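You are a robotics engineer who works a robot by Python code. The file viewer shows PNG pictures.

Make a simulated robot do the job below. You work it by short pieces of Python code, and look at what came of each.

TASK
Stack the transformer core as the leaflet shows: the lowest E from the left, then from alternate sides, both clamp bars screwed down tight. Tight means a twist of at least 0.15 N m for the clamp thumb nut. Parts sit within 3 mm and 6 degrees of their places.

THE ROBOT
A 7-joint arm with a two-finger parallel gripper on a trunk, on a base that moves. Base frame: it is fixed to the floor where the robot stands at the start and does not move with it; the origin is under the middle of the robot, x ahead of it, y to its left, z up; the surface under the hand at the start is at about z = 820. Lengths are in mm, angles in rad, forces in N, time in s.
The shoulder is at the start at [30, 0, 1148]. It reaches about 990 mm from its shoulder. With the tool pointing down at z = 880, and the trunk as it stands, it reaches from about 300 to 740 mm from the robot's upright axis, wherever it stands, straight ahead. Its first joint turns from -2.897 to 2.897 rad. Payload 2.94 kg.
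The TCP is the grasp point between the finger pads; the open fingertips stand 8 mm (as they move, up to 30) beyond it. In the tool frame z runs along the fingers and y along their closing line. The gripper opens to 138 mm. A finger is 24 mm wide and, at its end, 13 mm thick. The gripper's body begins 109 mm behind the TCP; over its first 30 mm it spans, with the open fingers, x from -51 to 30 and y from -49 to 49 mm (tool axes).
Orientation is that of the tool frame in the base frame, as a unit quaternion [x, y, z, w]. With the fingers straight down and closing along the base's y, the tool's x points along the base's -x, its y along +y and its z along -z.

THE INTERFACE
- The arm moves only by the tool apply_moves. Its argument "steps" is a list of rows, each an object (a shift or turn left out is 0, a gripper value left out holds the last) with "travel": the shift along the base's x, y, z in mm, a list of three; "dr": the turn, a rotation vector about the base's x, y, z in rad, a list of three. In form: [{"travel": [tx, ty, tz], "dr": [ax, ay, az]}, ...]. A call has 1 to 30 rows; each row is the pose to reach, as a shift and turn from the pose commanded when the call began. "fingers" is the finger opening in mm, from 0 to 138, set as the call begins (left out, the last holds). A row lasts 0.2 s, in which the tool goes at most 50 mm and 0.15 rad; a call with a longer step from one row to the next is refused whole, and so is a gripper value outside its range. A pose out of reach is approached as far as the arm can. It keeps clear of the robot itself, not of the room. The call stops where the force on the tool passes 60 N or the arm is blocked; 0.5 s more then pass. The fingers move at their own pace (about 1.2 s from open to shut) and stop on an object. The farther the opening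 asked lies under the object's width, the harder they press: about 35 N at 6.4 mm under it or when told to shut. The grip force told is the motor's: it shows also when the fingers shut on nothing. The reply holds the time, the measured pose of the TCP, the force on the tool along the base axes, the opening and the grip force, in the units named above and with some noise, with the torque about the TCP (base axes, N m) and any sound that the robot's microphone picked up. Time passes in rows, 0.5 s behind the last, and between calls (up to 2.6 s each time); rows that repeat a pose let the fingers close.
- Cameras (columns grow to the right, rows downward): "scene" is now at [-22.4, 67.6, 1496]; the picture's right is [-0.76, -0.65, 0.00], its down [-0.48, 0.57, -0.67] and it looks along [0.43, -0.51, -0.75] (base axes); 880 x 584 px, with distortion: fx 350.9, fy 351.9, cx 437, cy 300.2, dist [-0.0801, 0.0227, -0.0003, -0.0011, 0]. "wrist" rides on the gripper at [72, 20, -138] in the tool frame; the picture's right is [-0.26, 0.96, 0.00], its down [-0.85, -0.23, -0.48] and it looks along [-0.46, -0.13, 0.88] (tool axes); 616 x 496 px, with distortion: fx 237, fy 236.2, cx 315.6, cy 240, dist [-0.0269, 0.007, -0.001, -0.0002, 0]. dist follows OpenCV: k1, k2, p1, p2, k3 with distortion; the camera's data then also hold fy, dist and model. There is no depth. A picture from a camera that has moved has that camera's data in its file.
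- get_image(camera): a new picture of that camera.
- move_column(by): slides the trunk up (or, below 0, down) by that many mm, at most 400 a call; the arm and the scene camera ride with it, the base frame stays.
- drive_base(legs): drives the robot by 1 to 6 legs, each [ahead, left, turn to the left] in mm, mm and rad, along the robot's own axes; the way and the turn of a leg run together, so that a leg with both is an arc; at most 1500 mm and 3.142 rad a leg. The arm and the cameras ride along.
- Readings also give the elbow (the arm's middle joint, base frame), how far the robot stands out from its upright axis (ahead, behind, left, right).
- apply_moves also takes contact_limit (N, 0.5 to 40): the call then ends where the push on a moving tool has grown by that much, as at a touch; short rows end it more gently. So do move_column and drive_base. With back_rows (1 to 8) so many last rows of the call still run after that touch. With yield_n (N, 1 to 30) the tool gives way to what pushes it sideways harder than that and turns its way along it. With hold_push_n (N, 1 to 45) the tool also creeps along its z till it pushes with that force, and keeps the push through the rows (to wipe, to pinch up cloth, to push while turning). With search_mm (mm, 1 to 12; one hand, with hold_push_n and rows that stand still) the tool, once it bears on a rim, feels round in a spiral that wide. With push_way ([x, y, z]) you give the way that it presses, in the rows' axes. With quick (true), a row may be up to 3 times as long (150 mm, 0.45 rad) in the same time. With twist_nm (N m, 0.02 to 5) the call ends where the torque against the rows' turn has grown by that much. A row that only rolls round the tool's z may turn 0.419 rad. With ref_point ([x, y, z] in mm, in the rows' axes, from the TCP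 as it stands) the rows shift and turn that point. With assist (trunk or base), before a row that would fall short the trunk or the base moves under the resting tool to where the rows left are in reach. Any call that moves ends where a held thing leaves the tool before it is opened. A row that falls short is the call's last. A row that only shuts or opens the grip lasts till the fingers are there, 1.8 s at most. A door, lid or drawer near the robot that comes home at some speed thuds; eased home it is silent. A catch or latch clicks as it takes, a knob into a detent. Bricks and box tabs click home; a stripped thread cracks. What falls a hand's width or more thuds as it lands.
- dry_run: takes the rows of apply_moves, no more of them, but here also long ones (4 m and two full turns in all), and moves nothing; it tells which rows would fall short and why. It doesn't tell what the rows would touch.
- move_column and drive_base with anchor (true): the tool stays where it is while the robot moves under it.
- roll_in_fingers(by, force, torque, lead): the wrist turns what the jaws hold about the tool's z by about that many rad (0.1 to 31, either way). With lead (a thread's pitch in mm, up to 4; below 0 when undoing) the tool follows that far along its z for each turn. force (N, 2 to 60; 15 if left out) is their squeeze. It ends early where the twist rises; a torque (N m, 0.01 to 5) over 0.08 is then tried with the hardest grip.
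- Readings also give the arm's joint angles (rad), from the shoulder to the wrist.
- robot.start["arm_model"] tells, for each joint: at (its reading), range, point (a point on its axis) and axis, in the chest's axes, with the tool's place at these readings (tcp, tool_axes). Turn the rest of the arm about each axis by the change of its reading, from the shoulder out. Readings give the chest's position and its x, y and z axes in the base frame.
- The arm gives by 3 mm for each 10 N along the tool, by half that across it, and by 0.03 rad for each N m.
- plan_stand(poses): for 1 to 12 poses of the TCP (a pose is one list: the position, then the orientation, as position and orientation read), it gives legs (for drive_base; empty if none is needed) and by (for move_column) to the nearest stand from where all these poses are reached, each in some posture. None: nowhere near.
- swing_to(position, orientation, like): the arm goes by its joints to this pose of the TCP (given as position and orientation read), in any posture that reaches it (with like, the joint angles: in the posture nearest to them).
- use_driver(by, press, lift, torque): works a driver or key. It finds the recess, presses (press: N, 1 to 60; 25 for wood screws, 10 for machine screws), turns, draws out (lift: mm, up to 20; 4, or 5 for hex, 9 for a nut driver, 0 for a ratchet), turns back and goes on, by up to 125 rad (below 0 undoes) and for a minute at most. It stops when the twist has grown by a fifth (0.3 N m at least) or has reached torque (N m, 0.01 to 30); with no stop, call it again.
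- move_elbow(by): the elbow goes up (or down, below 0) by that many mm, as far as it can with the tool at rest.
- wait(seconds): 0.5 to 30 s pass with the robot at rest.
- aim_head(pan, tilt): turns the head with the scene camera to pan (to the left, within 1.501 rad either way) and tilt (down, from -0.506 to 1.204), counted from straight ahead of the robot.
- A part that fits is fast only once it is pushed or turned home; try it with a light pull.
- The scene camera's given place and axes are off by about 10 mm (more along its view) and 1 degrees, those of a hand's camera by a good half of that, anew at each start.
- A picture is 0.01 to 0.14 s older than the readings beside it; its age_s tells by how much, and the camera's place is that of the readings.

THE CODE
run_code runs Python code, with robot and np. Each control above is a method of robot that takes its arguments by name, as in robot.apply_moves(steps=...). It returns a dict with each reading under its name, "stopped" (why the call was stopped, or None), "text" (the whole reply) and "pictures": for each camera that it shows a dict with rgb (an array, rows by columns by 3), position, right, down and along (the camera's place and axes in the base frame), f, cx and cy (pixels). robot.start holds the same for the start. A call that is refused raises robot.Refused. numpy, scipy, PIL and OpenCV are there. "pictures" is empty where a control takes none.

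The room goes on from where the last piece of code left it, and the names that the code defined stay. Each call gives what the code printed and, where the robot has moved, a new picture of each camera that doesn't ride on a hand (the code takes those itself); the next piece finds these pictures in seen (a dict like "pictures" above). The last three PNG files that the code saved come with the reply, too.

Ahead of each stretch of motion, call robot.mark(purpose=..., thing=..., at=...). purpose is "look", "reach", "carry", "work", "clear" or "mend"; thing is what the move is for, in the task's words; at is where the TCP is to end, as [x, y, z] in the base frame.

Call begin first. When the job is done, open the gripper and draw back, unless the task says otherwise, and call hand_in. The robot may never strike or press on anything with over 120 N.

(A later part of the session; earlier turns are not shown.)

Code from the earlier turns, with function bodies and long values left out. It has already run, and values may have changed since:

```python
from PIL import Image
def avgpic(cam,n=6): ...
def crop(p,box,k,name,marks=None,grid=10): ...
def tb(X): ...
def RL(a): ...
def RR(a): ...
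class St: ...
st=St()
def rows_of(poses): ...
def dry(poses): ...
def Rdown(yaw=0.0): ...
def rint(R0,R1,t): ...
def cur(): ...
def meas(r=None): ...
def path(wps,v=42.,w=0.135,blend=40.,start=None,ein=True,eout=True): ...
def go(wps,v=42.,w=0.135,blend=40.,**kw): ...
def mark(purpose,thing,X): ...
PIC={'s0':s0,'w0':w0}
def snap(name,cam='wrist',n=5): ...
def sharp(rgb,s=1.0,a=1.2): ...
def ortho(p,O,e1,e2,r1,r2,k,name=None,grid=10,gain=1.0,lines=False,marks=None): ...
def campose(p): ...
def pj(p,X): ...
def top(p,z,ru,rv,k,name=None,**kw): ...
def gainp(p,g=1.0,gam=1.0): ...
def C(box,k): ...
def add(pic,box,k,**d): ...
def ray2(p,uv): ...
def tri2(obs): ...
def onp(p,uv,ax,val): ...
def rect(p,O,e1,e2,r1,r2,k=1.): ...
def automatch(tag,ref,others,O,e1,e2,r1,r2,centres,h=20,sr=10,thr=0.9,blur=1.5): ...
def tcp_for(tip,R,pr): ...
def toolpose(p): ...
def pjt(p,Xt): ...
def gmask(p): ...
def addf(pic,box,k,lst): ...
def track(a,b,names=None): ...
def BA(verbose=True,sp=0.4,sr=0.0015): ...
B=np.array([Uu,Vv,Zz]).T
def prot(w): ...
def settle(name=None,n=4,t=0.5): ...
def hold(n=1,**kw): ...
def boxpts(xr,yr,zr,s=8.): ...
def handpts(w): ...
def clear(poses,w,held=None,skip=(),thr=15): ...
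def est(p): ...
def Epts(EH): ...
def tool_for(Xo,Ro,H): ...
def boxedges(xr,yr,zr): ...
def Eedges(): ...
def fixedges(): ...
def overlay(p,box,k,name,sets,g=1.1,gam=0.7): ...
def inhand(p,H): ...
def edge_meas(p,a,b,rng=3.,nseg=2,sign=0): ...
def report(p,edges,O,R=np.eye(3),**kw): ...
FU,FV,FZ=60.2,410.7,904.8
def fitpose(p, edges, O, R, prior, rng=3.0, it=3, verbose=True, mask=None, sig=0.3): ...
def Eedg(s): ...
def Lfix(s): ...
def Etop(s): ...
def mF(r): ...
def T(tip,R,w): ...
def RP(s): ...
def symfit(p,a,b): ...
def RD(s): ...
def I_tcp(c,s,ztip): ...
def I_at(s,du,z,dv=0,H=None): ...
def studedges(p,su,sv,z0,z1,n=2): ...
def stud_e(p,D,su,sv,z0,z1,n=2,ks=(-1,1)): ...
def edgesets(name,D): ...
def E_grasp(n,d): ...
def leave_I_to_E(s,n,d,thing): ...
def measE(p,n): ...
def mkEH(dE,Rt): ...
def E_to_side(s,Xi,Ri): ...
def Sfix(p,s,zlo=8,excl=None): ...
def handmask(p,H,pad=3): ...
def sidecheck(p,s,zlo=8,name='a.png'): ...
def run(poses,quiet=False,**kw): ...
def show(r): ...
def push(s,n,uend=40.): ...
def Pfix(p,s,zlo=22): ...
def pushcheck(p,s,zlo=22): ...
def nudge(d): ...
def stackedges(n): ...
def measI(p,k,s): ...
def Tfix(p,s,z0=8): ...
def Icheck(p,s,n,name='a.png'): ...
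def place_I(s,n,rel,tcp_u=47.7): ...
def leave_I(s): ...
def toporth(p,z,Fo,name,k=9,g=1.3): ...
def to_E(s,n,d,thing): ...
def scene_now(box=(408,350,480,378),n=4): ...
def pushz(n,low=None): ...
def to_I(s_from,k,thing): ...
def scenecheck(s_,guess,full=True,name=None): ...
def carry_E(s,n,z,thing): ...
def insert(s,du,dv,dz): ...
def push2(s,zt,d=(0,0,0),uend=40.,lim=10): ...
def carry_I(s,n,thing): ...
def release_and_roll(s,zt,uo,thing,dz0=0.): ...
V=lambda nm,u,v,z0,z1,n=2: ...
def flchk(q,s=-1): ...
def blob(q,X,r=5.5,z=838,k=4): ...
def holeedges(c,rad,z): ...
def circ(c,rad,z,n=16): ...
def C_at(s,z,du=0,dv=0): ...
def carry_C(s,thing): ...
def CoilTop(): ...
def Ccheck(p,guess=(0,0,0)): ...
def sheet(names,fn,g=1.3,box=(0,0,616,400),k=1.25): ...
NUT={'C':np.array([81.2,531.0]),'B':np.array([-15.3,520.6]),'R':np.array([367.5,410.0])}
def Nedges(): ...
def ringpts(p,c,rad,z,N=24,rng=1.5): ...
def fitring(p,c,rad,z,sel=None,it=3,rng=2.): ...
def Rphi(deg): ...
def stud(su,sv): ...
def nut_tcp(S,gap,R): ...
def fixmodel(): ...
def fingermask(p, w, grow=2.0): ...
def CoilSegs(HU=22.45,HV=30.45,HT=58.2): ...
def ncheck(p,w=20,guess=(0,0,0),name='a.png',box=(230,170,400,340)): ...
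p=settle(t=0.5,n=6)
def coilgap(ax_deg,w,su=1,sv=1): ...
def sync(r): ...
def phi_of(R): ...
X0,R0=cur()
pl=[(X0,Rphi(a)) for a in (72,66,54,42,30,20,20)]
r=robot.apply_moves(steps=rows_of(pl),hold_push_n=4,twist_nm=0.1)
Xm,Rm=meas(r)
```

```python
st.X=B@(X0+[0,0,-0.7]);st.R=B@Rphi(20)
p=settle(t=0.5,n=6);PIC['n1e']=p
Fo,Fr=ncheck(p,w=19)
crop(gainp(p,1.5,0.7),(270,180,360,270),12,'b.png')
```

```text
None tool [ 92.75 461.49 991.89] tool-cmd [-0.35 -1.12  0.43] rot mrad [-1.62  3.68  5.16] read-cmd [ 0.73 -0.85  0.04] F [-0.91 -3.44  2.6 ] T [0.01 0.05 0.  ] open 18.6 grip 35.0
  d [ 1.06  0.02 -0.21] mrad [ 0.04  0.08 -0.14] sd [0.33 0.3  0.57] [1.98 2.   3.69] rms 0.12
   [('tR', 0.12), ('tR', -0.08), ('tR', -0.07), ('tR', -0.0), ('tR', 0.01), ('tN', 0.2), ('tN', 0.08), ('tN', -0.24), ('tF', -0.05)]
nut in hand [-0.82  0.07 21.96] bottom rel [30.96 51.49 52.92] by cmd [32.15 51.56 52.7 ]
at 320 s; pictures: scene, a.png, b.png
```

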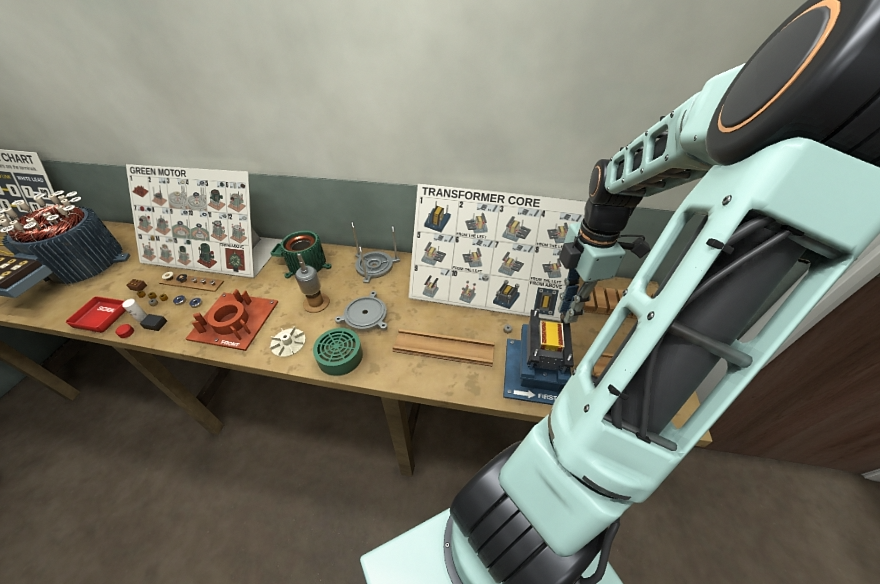

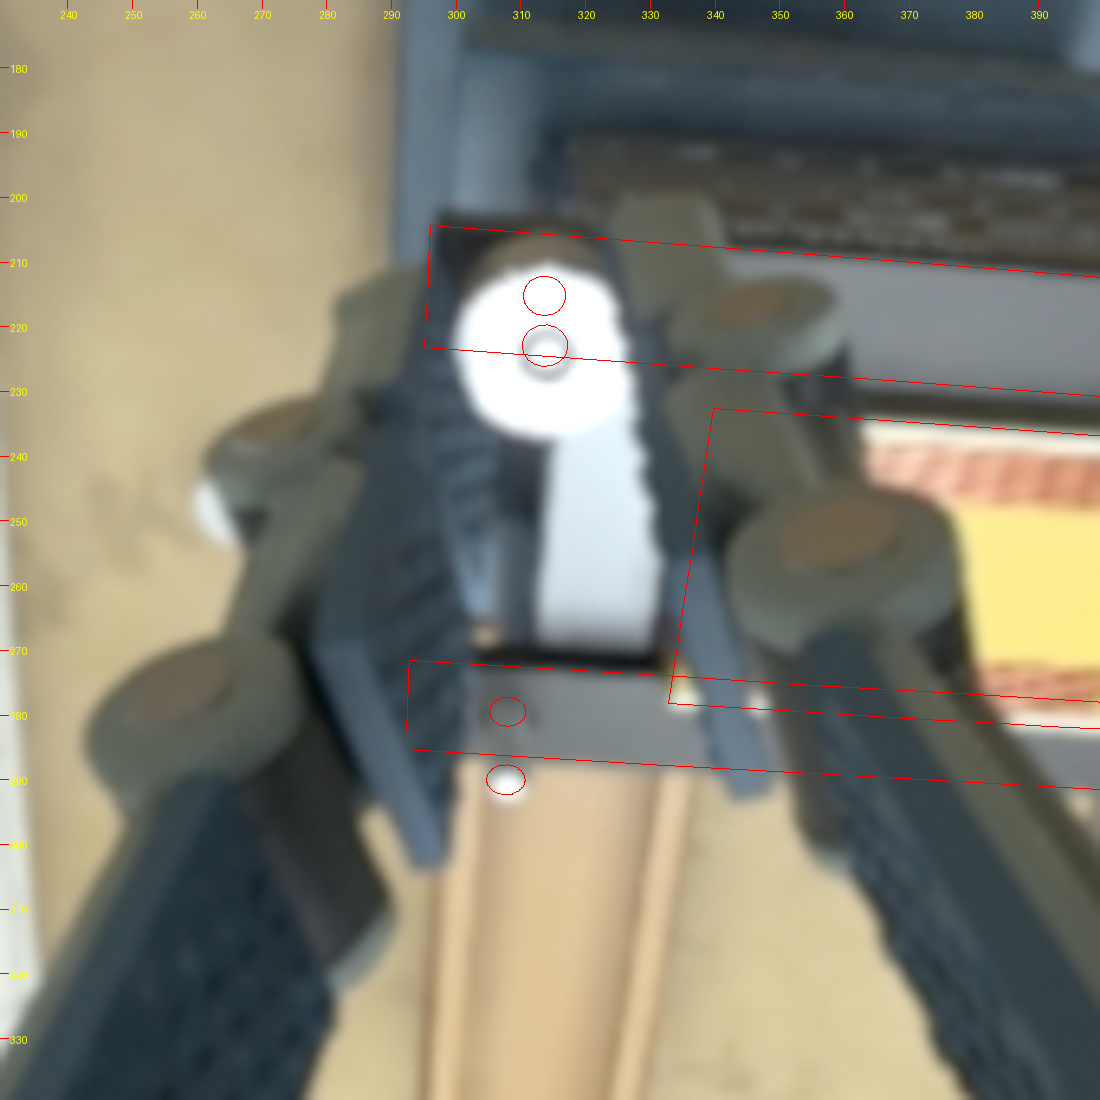

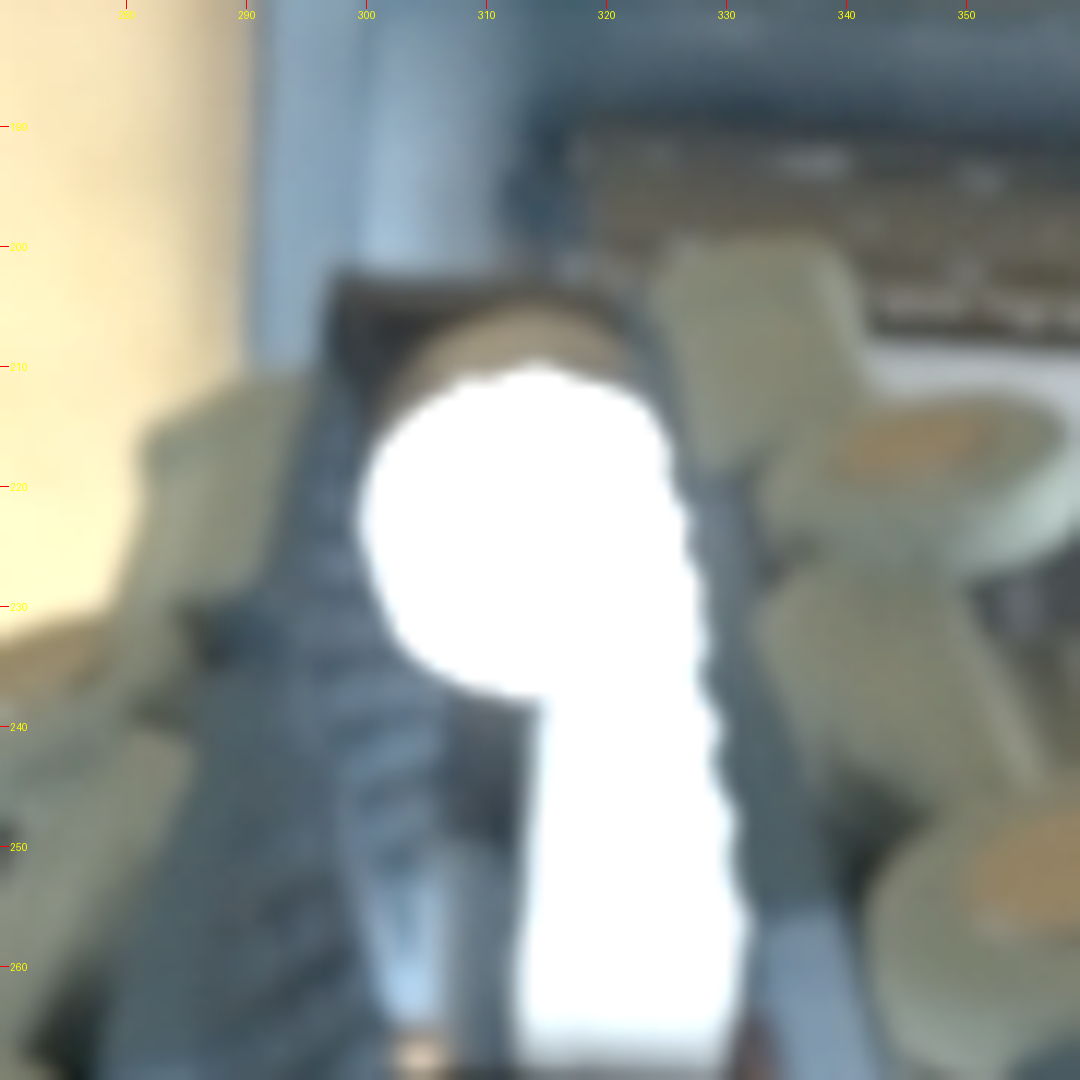

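```python
X0,R0=cur();Xa=X0+[-0.15,-0.55,0.7]
pl=[(Xa,R0),(Xa+[0,0,3],R0)]+[(Xa+[0,0,4.5],Rphi(a)) for a in (12,-8,-30,-52,-68)]+[(Xa+[0,0,3.0],Rphi(-75))]
r=run(pl,fingers=28);print(r['stopped'],r['joint angles'])
p=settle(t=0.5,n=4);PIC['n1f']=p;t0=st.last['clock']
Xt,Rt=toolpose(p);print('tips rel z',Xt[2]-prot(28)-FZ)
crop(gainp(p,1.0,0.8),(250,170,380,300),8,'a.png')
```

```text
t 322.5 X [ 91.97 462.73 993.9 ] dX [-0.98  0.67 -1.26] dR [-0.001, -0.003, -0.004] F [-0.28 -0.46  0.9 ] T [0.05 0.04 0.  ] open 27.6 grip 0.0 
None [1.122, 0.394, 0.278, 1.904, -0.141, 0.864, -0.382]
None tool [ 91.79 461.19 993.22] tool-cmd [-1.16 -0.87 -1.94] rot mrad [-1.08 -0.9  -1.91] read-cmd [-1.06  0.61 -1.36] F [-0.1  0.8  0.6] T [ 0.02 -0.01  0.  ] open 27.6 grip 0.1
tips rel z 58.80687412004954
at 323 s; pictures: scene, a.png
```

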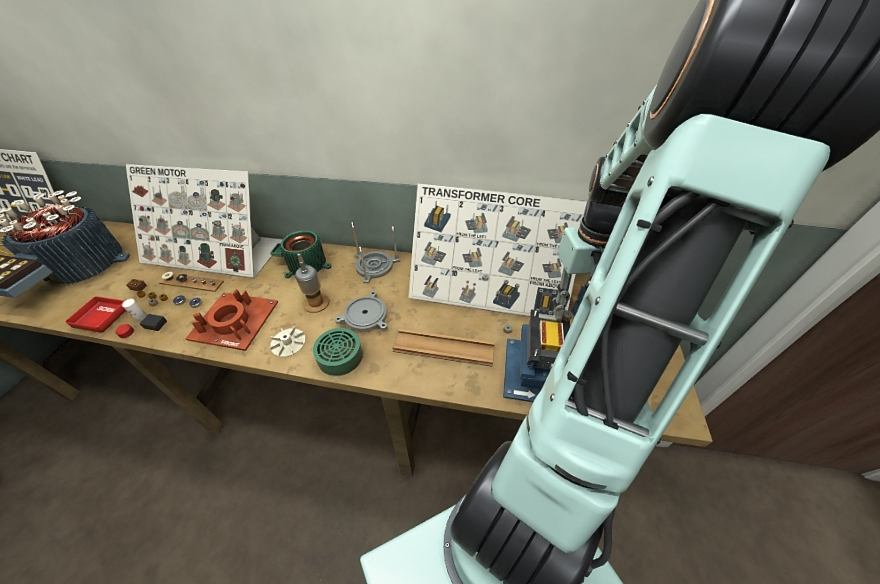

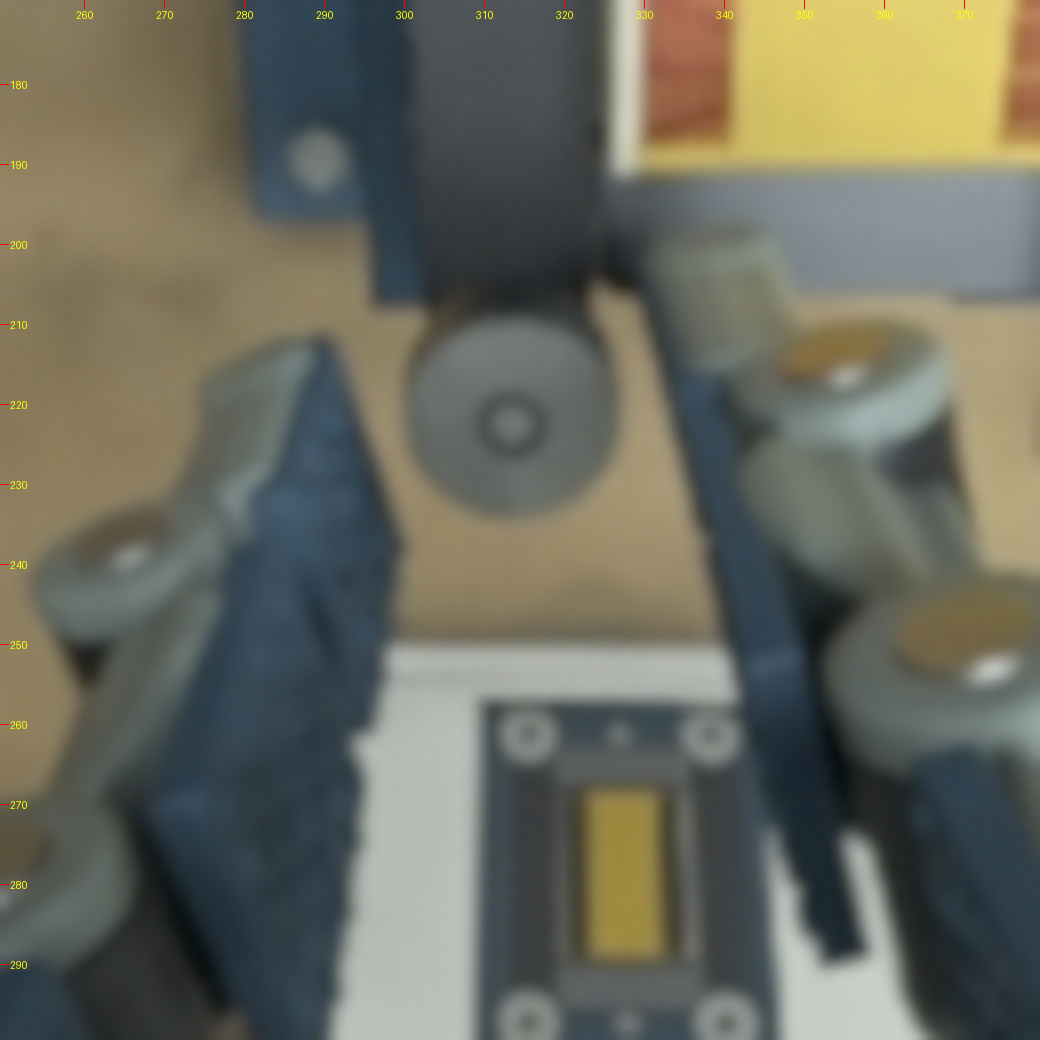

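```python
ZN=FZ+64.9
b=fitring(p,Xt+Rt@[0,0,23.5],10.2,ZN,rng=2.5);print(b,Rt.T@(np.r_[b[0],ZN]-Xt),np.r_[b[0],ZN]-Xt)
X0,R0=cur()
r=robot.roll_in_fingers(by=2.4,force=15,torque=0.2,lead=0.8);print(r['text']);st.last=r
Xm,Rm=meas(r);print(Xm-X0,phi_of(Rm),r['clock']-t0)
```

```text
(array([ 91.85, 460.88]), np.float64(9.988470435909266), 24, np.float64(0.2678936919579224)) [ 0.28  0.04 23.52] [  0.06  -0.31 -23.52]
clock: 329.9
position: [312.3, -352.8, 993.7]
orientation: [0.984, 0.177, -0.002, 0.0]
wrist_force: [0.7, 0.1, 0.0]
mean force: [0.02, 0.05, -0.34]
torque: [-0.01, -0.01, -0.03]
opening: 28.6
gripper_force: 0.1
joint angles: [0.545, 0.41, -0.426, 1.904, 0.213, 0.873, 1.709]
elbow: [169.1, -101.7, 1466.7]
trunk travel left (down, up): [-368.0, 86.0]
robot x, y, heading: [1.5, -1.5, 0.004]
stands out: [410.0, 283.0, 283.0, 408.0]
chest position: [-0.4, -0.1, 1147.5]
chest axes: [[1.0, 0.0, 0.0], [0.0, 1.0, 0.0], [0.0, 0.0, 1.0]]
head pan, tilt: [-0.45, 0.799]
fingers rolled: 2.409
strokes: 2
[ 0.46 -0.24 -1.46] 147.44449104151522 6.899999999999977
at 330 s; pictures: scene
```

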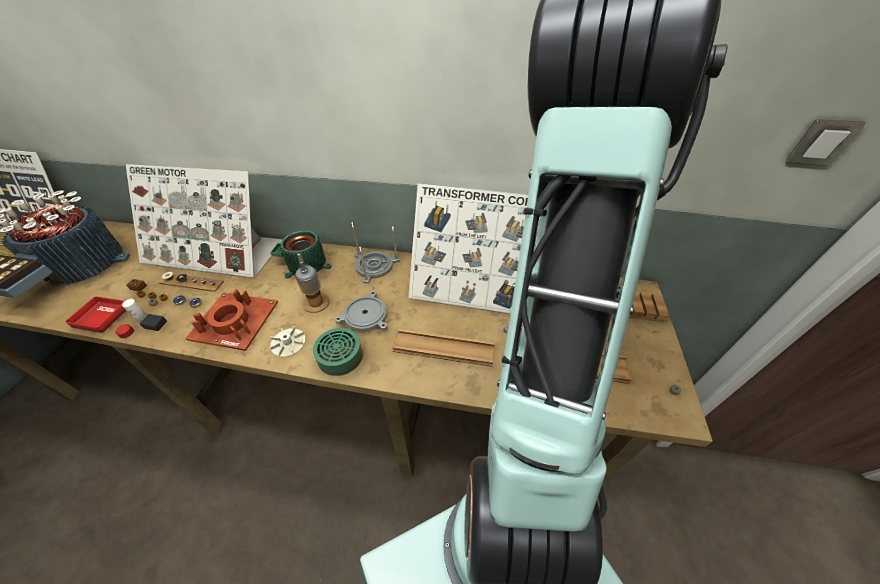

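```python
st.X=B@(X0+[0,0,-0.31]);st.R=B@Rphi(-75-np.degrees(2.4))
p=settle(t=0.5,n=6);PIC['n1g']=p
def protr(p,z,name=None,sel=None):
    Xt,Rt=toolpose(p);c0=Xt+Rt@[0,0,Xt[2]-z]
    a=fitring(p,c0,10.1,z,rng=2.5,sel=sel)
    # stud top: bright centre
    k=8;im=np.array(ortho(p,[0,0,z],[1,0,0],[0,1,0],(a[0][0]-6,a[0][0]+6),(a[0][1]-6,a[0][1]+6),k,None,grid=0)).astype(float).mean(2)
    print('ring',a,'in tool',Rt.T@(np.r_[a[0],z]-Xt))
    e=Rt[:,0];f=Rt[:,1]
    return ortho(gainp(p,1.0,0.9),np.r_[a[0],z],f,e,(-14,14),(-14,14),20,name,grid=2)
i1=protr(PIC['n1f'],FZ+64.9);i2=protr(p,FZ+64.3)
W_=Image.new('RGB',(1120,560));W_.paste(i1,(0,0));W_.paste(i2,(560,0));W_.save('a.png')
crop(gainp(p,1.0,0.8),(250,150,400,300),7,'b.png')
```

```text
None tool [ 92.79 461.78 994.05] tool-cmd [-0.15 -0.28 -0.8 ] rot mrad [-0.78 -2.18  0.38] read-cmd [ 0.6  -0.26 -1.05] F [-0.22  0.46 -0.1 ] T [ 0.    0.   -0.02] open 28.6 grip 0.0
ring (array([ 91.85, 460.88]), np.float64(9.987588563988814), 24, np.float64(0.26777628029965783)) in tool [ 0.28  0.04 23.52]
ring (array([ 92.66, 461.71]), np.float64(10.191840028621103), 23, np.float64(0.2501456248556187)) in tool [ 0.13 -0.15 24.95]
at 330 s; pictures: scene, a.png, b.png
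```

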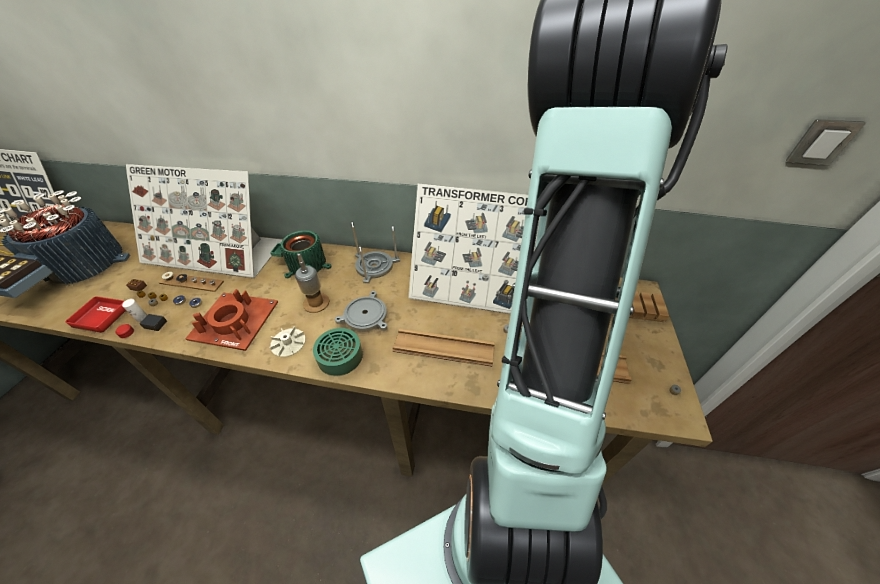

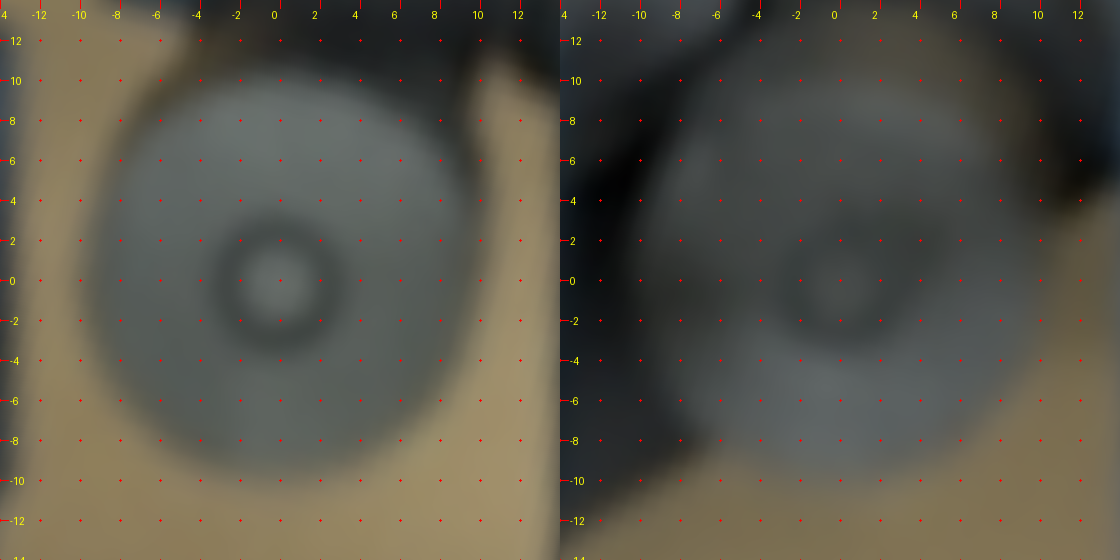

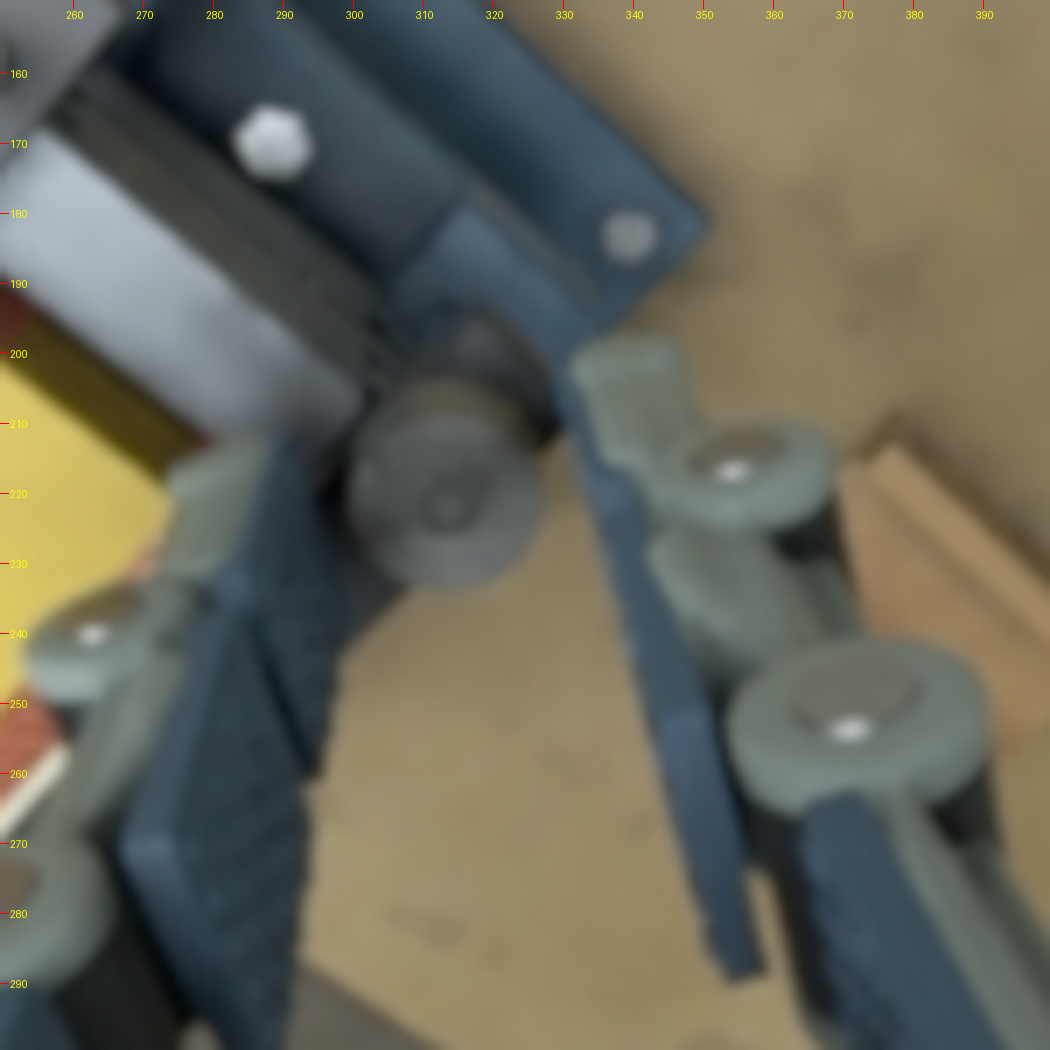

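```python
X0,R0=cur();t0=st.last['clock']
r=robot.roll_in_fingers(by=8,force=15,torque=0.2,lead=0.2);print(r['text']);st.last=r
Xm,Rm=meas(r);print(Xm-X0,phi_of(Rm),r['clock']-t0,r['stopped'])
```

```text
clock: 363.8
position: [313.4, -352.3, 992.4]
orientation: [0.629, 0.778, -0.003, -0.003]
wrist_force: [-0.8, 0.3, 0.7]
mean force: [0.32, 0.01, -0.04]
torque: [-0.02, 0.02, 0.0]
opening: 28.6
gripper_force: 0.1
joint angles: [0.616, 0.401, -0.33, 1.904, 0.155, 0.864, 0.335]
elbow: [161.9, -108.1, 1466.6]
trunk travel left (down, up): [-368.0, 86.0]
robot x, y, heading: [1.5, -1.5, 0.004]
stands out: [367.0, 283.0, 283.0, 405.0]
chest position: [-0.4, -0.1, 1147.5]
chest axes: [[1.0, 0.0, 0.0], [0.0, 1.0, 0.0], [0.0, 0.0, 1.0]]
head pan, tilt: [-0.45, 0.799]
fingers rolled: 7.994
strokes: 5
[-0.6   0.34 -2.45] -130.8601364044421 33.30000000000001 None
at 364 s; pictures: scene
```

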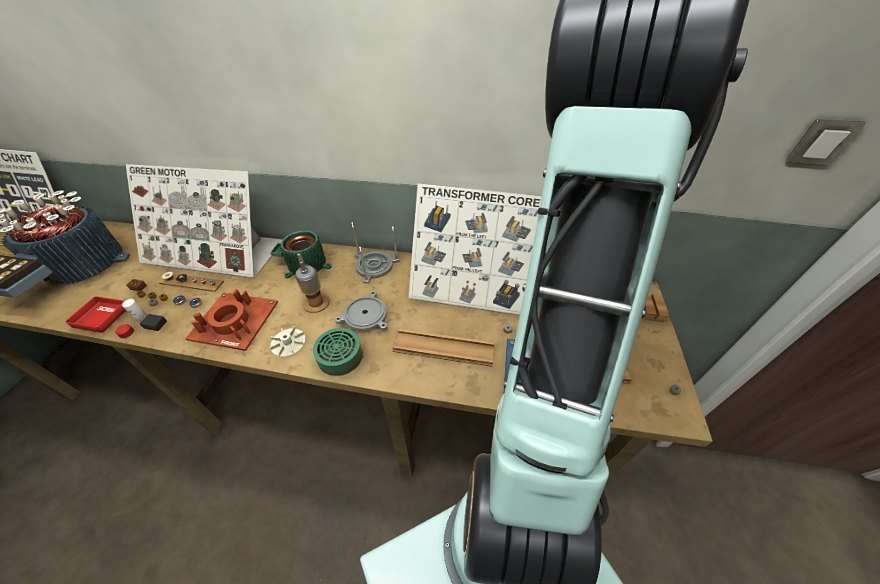

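```python
st.X=B@(X0+[0,0,-0.25]);st.R=B@Rphi(phi_of(Rm))
p=snap('n1h',n=8);p['cmd']=cur();print(toolpose(p)[0]-cur()[0])
i2=protr(p,FZ+63.2)
W_=Image.new('RGB',(1120,560));W_.paste(i1,(0,0));W_.paste(i2,(560,0));W_.save('a.png')
crop(gainp(p,1.2,0.8),(250,150,400,300),7,'b.png')
```

```text
[ 0.1  -0.22 -3.03]
ring (array([ 93.2 , 461.89]), np.float64(10.045428236385828), 23, np.float64(0.2947671846288589)) in tool [-0.11  0.13 23.57]
at 364 s; pictures: a.png, b.png
```

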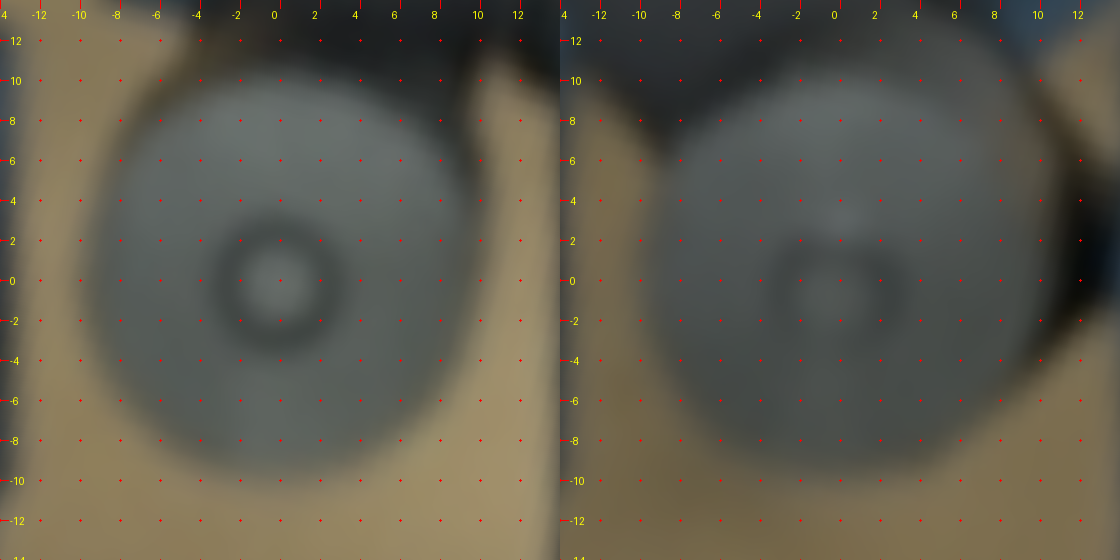

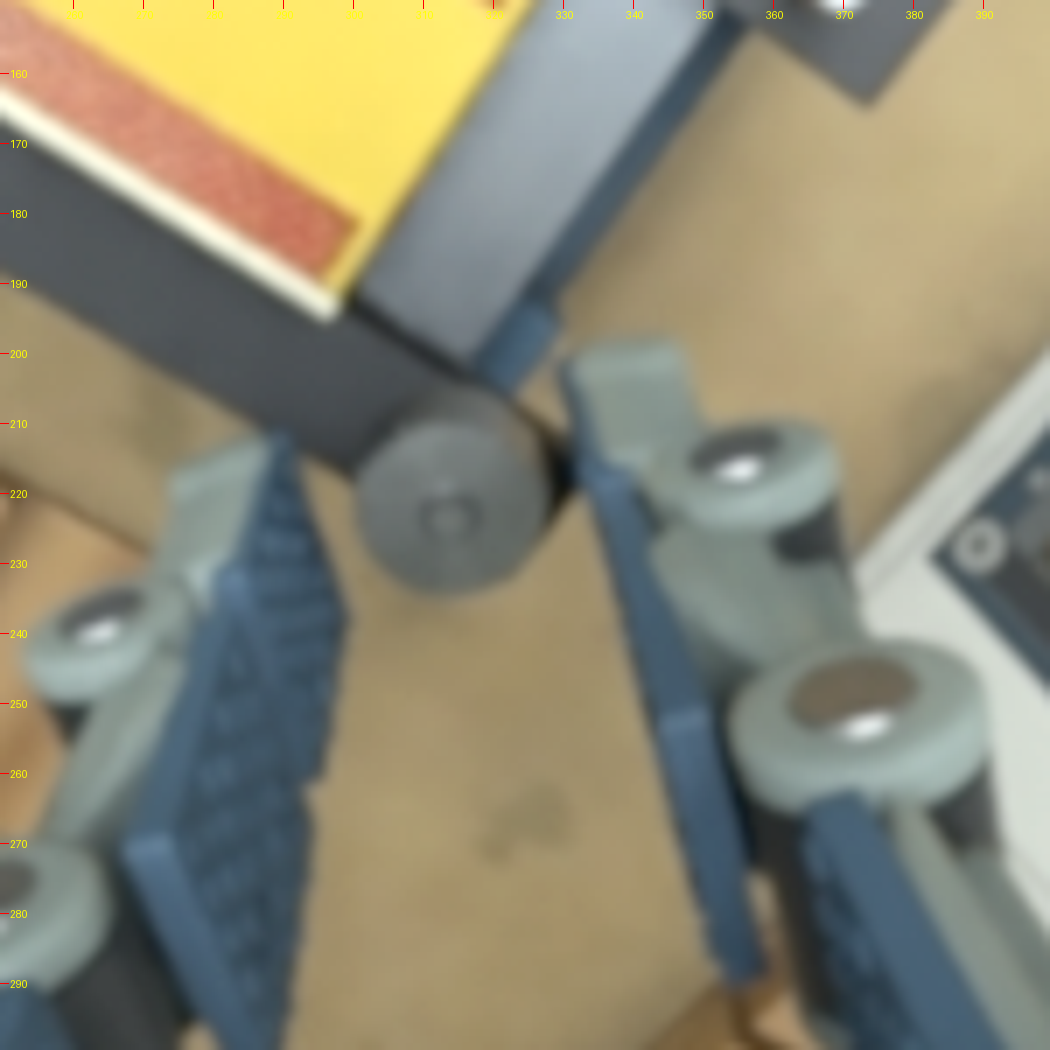

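```python
def arc(X0,X1,a0,a1,step):
    n=int(np.ceil(abs(np.radians(a1-a0))/step));return [(X0+(X1-X0)*k/n,Rphi(a0+(a1-a0)*k/n)) for k in range(1,n+1)]
def curphi(near):
    a=phi_of(cur()[1]);return a+360*np.round((near-a)/360)
def back(a0,dz=0.,d=(0,0),w=27.5):
    X0,R0=cur();a=curphi(a0-45);pl=([(X0,R0)] if st.last['opening']<24 else [])+arc(X0,X0+[d[0],d[1],dz],a,a0,0.39)
    return run(pl,quiet=True,fingers=w)
def stroke(a1,tw=0.08,step=0.31,w=15.5,pitch=0.8):
    X0,R0=cur();a=curphi(a1+45);pl=[(X0,R0)]+arc(X0,X0-[0,0,pitch*(a-a1)/360],a,a1,step)
    r=robot.apply_moves(steps=rows_of(pl),fingers=w,twist_nm=tw);st.last=r;Xm,Rm=meas(r);am=phi_of(Rm);am+=360*np.round((a1-am)/360)
    if r['stopped']: st.R=B@Rphi(am);st.X=B@(X0-[0,0,pitch*(a-am)/360])
    else: st.X=B@pl[-1][0];st.R=B@pl[-1][1]
    print('t %.1f to %.0f'%(r['clock'],am),'z %.1f'%Xm[2],'F',tb(r['wrist_force']),'T',tb(r['torque']),'open',r['opening'],'grip',r['gripper_force'],r['stopped'] or '',r.get('sound',''))
    return r,np.radians(a-am)
tot=11.3
for k in range(4):
    r=back(-77,dz=-2 if k==0 else 0)
    if r['stopped']: break
    r,da=stroke(-163);tot+=da
    if r['stopped']: break
print(tot);print(r['text'])
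```

```text
t 367.0 to -163 z 989.9 F [-2.08 -1.07  0.3 ] T [-0.   0.1  0. ] open 18.2 grip 14.4  
t 370.6 to -163 z 989.9 F [-0.5 -0.   3.2] T [ 0.03 -0.02  0.02] open 18.2 grip 13.7  
t 374.1 to -163 z 990.2 F [-2.49  2.13  0.2 ] T [0.03 0.02 0.02] open 18.2 grip 13.6  
t 378.1 to -163 z 990.1 F [ 0.3 -0.4  0.8] T [-0.02 -0.03 -0.01] open 18.9 grip 13.6  
17.32580623557619
clock: 378.1
position: [312.5, -353.1, 990.1]
orientation: [0.82, 0.572, -0.001, -0.003]
wrist_force: [-0.5, 0.0, 0.8]
torque: [-0.01, 0.03, -0.01]
opening: 18.9
gripper_force: 13.6
joint angles: [0.52, 0.426, -0.456, 1.906, 0.237, 0.869, 0.827]
elbow: [176.2, -100.9, 1465.0]
joints allow a turn about the tool's z of: [2.793, -4.887]
trunk travel left (down, up): [-368.0, 86.0]
robot x, y, heading: [1.5, -1.5, 0.004]
stands out: [379.0, 283.0, 283.0, 406.0]
chest position: [-0.3, -0.2, 1147.6]
chest axes: [[1.0, 0.0, -0.0001], [0.0, 1.0, 0.0002], [0.0001, -0.0002, 1.0]]
head pan, tilt: [-0.45, 0.799]
at 378 s; pictures: scene
```

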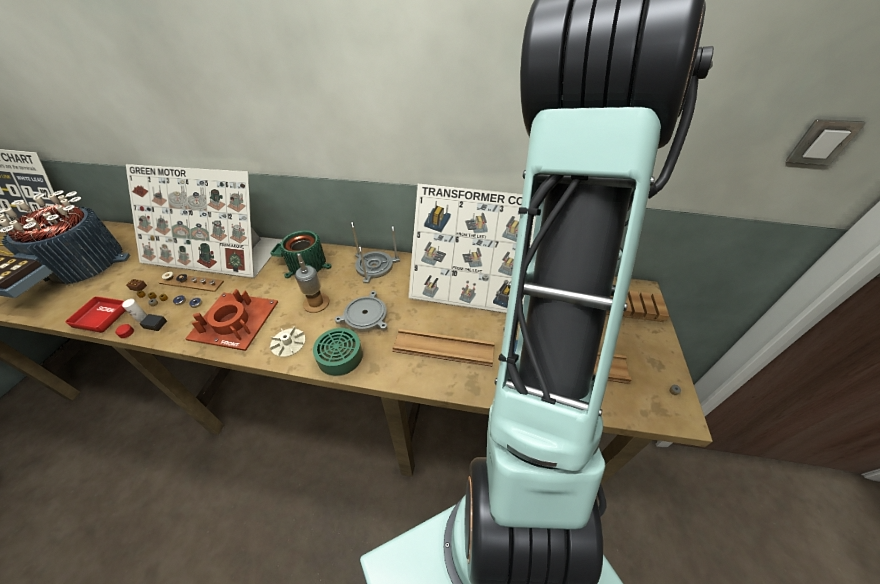

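```python
for k in range(6):
    r=back(-77)
    if r['stopped']: break
    r,da=stroke(-163);tot+=da
    if r['stopped'] or abs(r['torque'][2])>0.06: break
print(tot);print(r['text'])
p=snap('n1i',n=8);p['cmd']=cur()
i2=protr(p,FZ+62.3,sel=lambda a:abs(np.cos(a-np.radians(phi_of(cur()[1]))))>0.4)
W_=Image.new('RGB',(1120,560));W_.paste(i1,(0,0));W_.paste(i2,(560,0));W_.save('a.png')
```

```text
t 382.2 to -163 z 988.3 F [ 0.73  3.68 -0.4 ] T [0.   0.01 0.01] open 18.5 grip 13.8  
t 385.8 to -163 z 990.5 F [ 1.88 -0.33 -0.3 ] T [0.01 0.02 0.01] open 18.4 grip 13.5  
t 389.3 to -163 z 988.2 F [ 0.84 -0.12 -1.1 ] T [0.02 0.01 0.04] open 18.4 grip 13.2  
t 393.0 to -112 z 987.8 F [-0.26  0.18  0.3 ] T [-0.02  0.02 -0.02] open 18.8 grip 15.4 stopped in row 4: the torque grew by the amount asked; the commanded pose is now the measured one 
22.448185316098584
clock: 393.0
position: [312.2, -351.5, 987.8]
orientation: [0.492, 0.871, -0.005, -0.001]
wrist_force: [0.3, 0.1, 0.3]
torque: [0.03, 0.0, -0.02]
opening: 18.8
gripper_force: 15.4
joint angles: [0.661, 0.4, -0.272, 1.913, 0.127, 0.845, 0.028]
elbow: [159.5, -112.7, 1466.1]
joints allow a turn about the tool's z of: [3.665, -4.014]
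trunk travel left (down, up): [-368.0, 86.0]
robot x, y, heading: [1.5, -1.5, 0.004]
stands out: [370.0, 283.0, 283.0, 403.0]
chest position: [-0.4, -0.1, 1147.8]
chest axes: [[1.0, 0.0, 0.0], [0.0, 1.0, 0.0], [0.0, 0.0, 1.0]]
head pan, tilt: [-0.45, 0.799]
stopped in row 4: the torque grew by the amount asked; the commanded pose is now the measured one
ring (array([ 93.23, 460.86]), np.float64(9.917476844231421), 16, np.float64(0.25546679564268693)) in tool [-0.23  0.01 22.1 ]
at 393 s; pictures: scene, a.png
```

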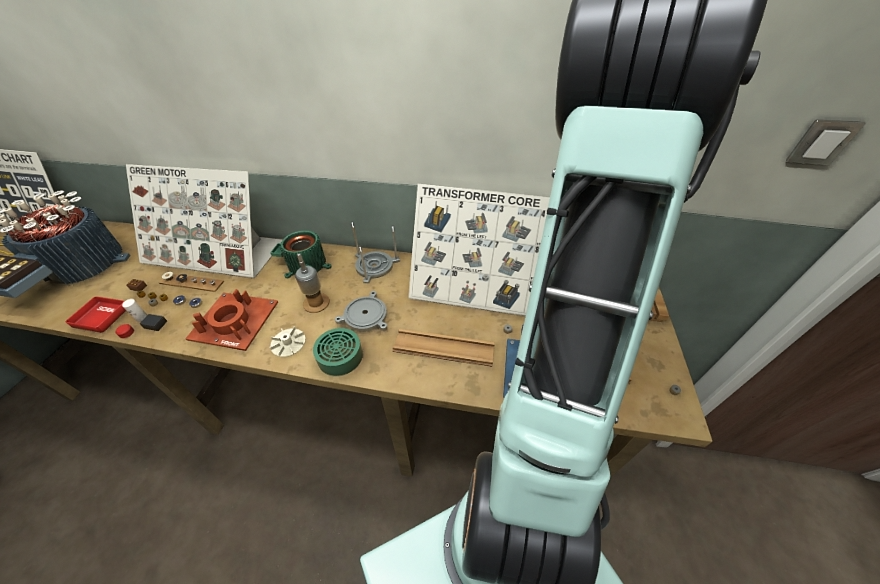

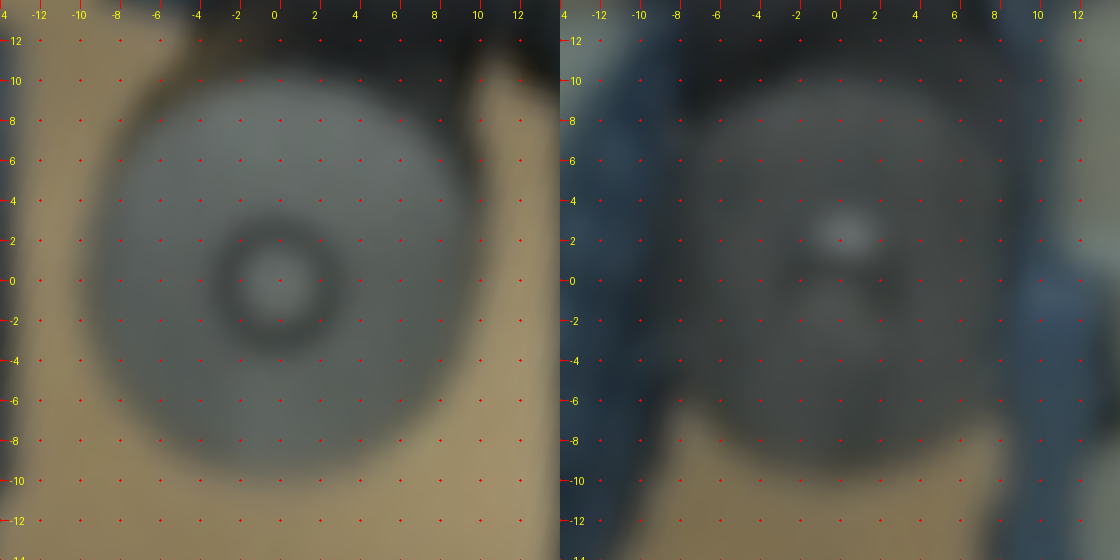

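```python
r,da=stroke(-160,tw=0.25,step=0.045,w=10,pitch=0.8);tot+=da;print(da,r['text'])
```

```text
t 399.7 to -143 z 987.7 F [-0.14 -0.48 -0.4 ] T [-0.   -0.03 -0.05] open 18.8 grip 34.7 stopped in row 14: the torque grew by the amount asked; the commanded pose is now the measured one 
0.5396049836597663 clock: 399.7
position: [312.3, -351.7, 987.7]
orientation: [0.706, 0.708, -0.003, -0.002]
wrist_force: [-0.3, 0.4, -0.4]
torque: [-0.02, 0.02, -0.05]
opening: 18.8
gripper_force: 34.7
joint angles: [0.571, 0.415, -0.387, 1.908, 0.194, 0.859, 0.513]
elbow: [172.0, -107.2, 1464.8]
joints allow a turn about the tool's z of: [3.142, -4.538]
trunk travel left (down, up): [-368.0, 86.0]
robot x, y, heading: [1.5, -1.5, 0.004]
stands out: [365.0, 283.0, 283.0, 404.0]
chest position: [-0.4, -0.1, 1147.8]
chest axes: [[1.0, 0.0, 0.0], [0.0, 1.0, 0.0], [0.0, 0.0, 1.0]]
head pan, tilt: [-0.45, 0.799]
stopped in row 14: the torque grew by the amount asked; the commanded pose is now the measured one
at 400 s; pictures: scene
```

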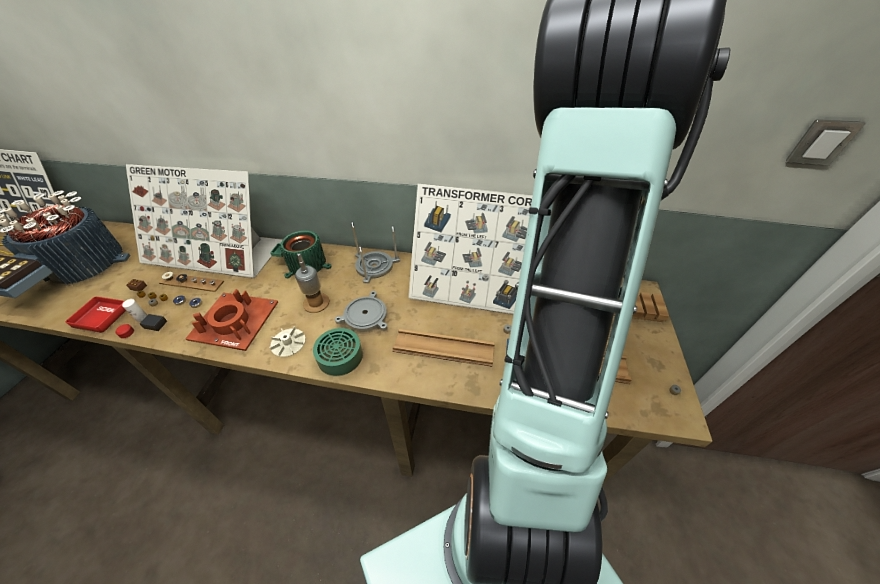

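```python
def phipath(wps,v=40.,w=0.14):
    # wps: (X,phi,blend); splits big turns so that the way round is kept
    return path([(np.array(X,float),Rphi(a),b) for X,a,b in wps],v=v,w=w)
def leave_nut(thing):
    X0,R0=cur();mark('clear',thing,X0+[0,0,22])
    return [(X0,R0),(X0+[0,0,8],R0)],X0,R0
X0,R0=cur();a0=curphi(-143);Xg=np.r_[NUT['R'],827.4+prot(20)];ag=-38
mark('clear','clamp thumb nut 1',X0+[0,0,22])
pl=[(X0,R0)]+phipath([(X0+[0,0,28],a0,12),([200,445,1020],a0+40,50),(Xg+[-8,2,85],ag-8,45),(Xg+[0,0,24],ag,0)])+[(Xg+[0,0,dz],Rphi(ag)) for dz in (12,4,0)]
clear(pl[2:],33,thr=18)
r=run(pl[:1],fingers=33,quiet=True)
mark('reach','clamp thumb nut 2',Xg)
r=run(pl[1:]);print(r['stopped'],r['joint angles'])
p=settle();PIC['n2a']=p
def measN(p,c,name='a.png'):
    Xt,Rt=toolpose(p)
    a=fitring(p,c,10.2,832,rng=3.5);b=fitring(p,a[0],2.8,832,rng=1.5);print(a,b)
    h=Rt.T@(np.r_[b[0],832]-Xt);print('in hand',h,'bench',np.r_[b[0],832]-Xt)
    overlay(p,(250,170,380,300),8,name,[(circ(a[0],a[1],832,32),(0,255,0)),(circ(b[0],b[1],832),(255,0,0))]);return h
h=measN(p,NUT['R'])
```

```text
clear: {'table': (6.6, 18, 'hand'), 'stud+1+1': (8.9, 0, 'hand')} 19 rows
t 404.9 X [366.51 411.75 853.  ] dX [-0.99  1.75 -3.44] dR [0.007, -0.001, 0.002] F [-0.6  0.3 -1.2] T [0. 0. 0.] open 33.0 grip 0.1 
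None [1.403, 0.827, -0.042, 1.597, 0.052, 0.712, -1.735]
None tool [366.46 409.59 853.89] tool-cmd [-1.04 -0.41 -2.55] rot mrad [ 8.61 -0.74  3.09] read-cmd [-1.09  1.55 -3.14] F [-0.32  0.76  0.6 ] T [ 0.02 -0.03  0.01] open 33.0 grip 0.1
(array([369.51, 408.02]), np.float64(10.163385448103107), 3, np.float64(0.20603750283109742)) (array([368.64, 407.44]), np.float64(2.7884895228081508), 3, np.float64(0.03828684817762733))
in hand [ 3.15  0.52 21.87] bench [  2.18  -2.15 -21.89]
at 405 s; pictures: scene, a.png
```

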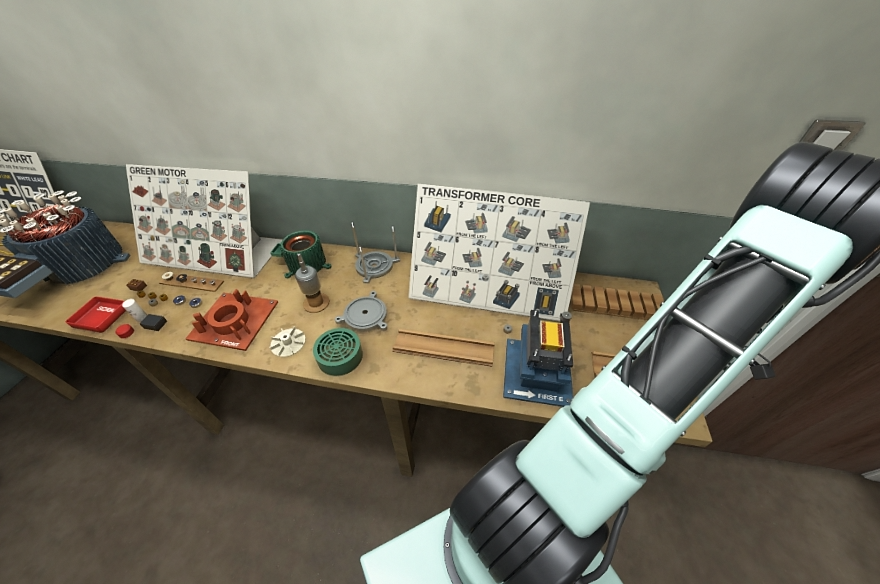

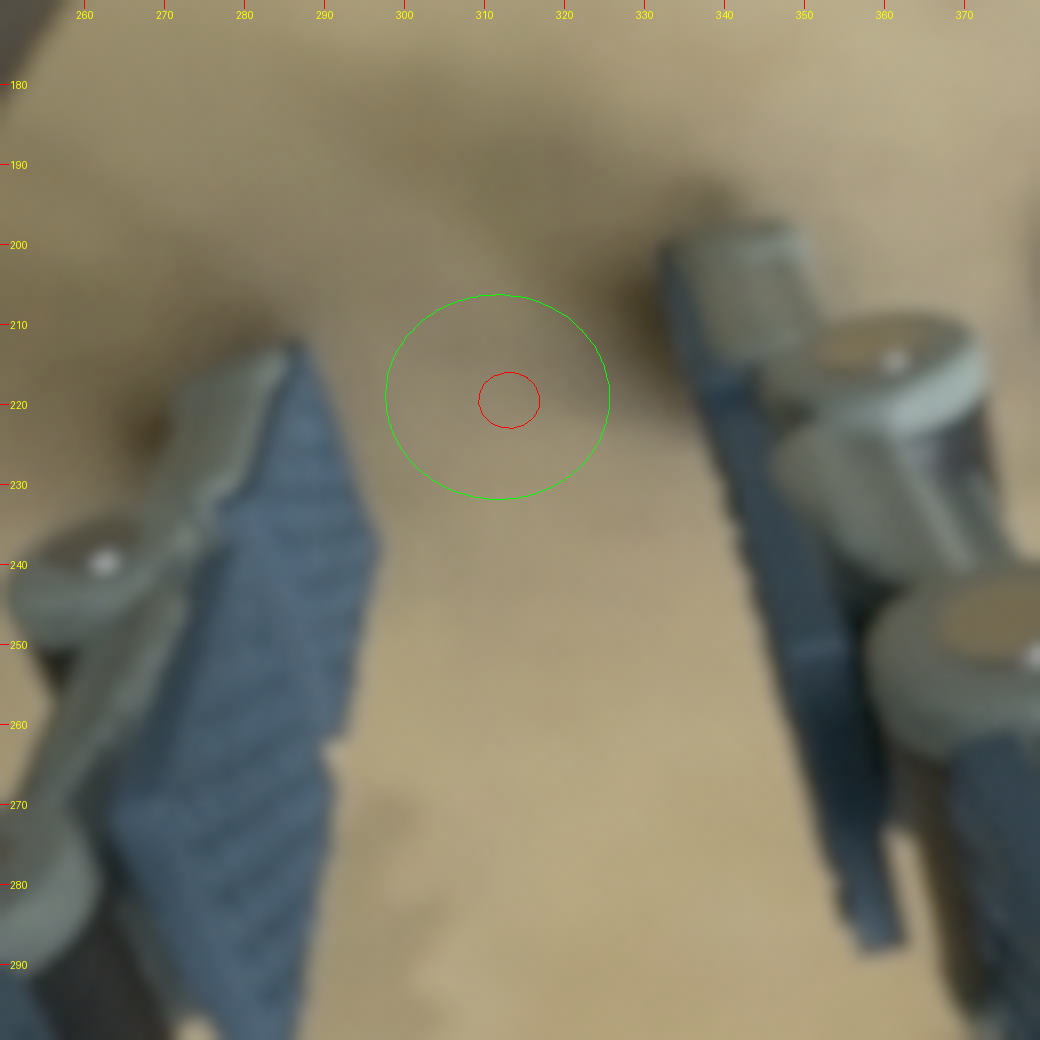

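```python
Image.fromarray(gainp(p,1.1,0.8)['rgb']).resize((1232,992),Image.BICUBIC).save('a.png')
s=avgpic('scene',4);crop(gainp(s,1.1,0.8),(560,280,800,480),5,'b.png')
print(st.last['text'])
```

```text
clock: 405.4
position: [107.7, -540.4, 853.3]
orientation: [-0.131, 0.991, -0.003, 0.002]
wrist_force: [0.8, -0.2, 0.6]
mean force: [-0.07, 0.0, -0.22]
torque: [-0.04, 0.0, 0.01]
opening: 33.0
gripper_force: 0.1
joint angles: [1.403, 0.826, -0.042, 1.599, 0.052, 0.712, -1.733]
elbow: [78.7, -282.5, 1366.2]
trunk travel left (down, up): [-368.0, 86.0]
robot x, y, heading: [1.5, -1.5, 0.004]
stands out: [283.0, 283.0, 283.0, 593.0]
chest position: [-0.4, -0.1, 1147.8]
chest axes: [[1.0, 0.0, 0.0], [0.0, 1.0, 0.0], [0.0, 0.0, 1.0]]
head pan, tilt: [-0.45, 0.799]
at 405 s; pictures: a.png, b.png
```

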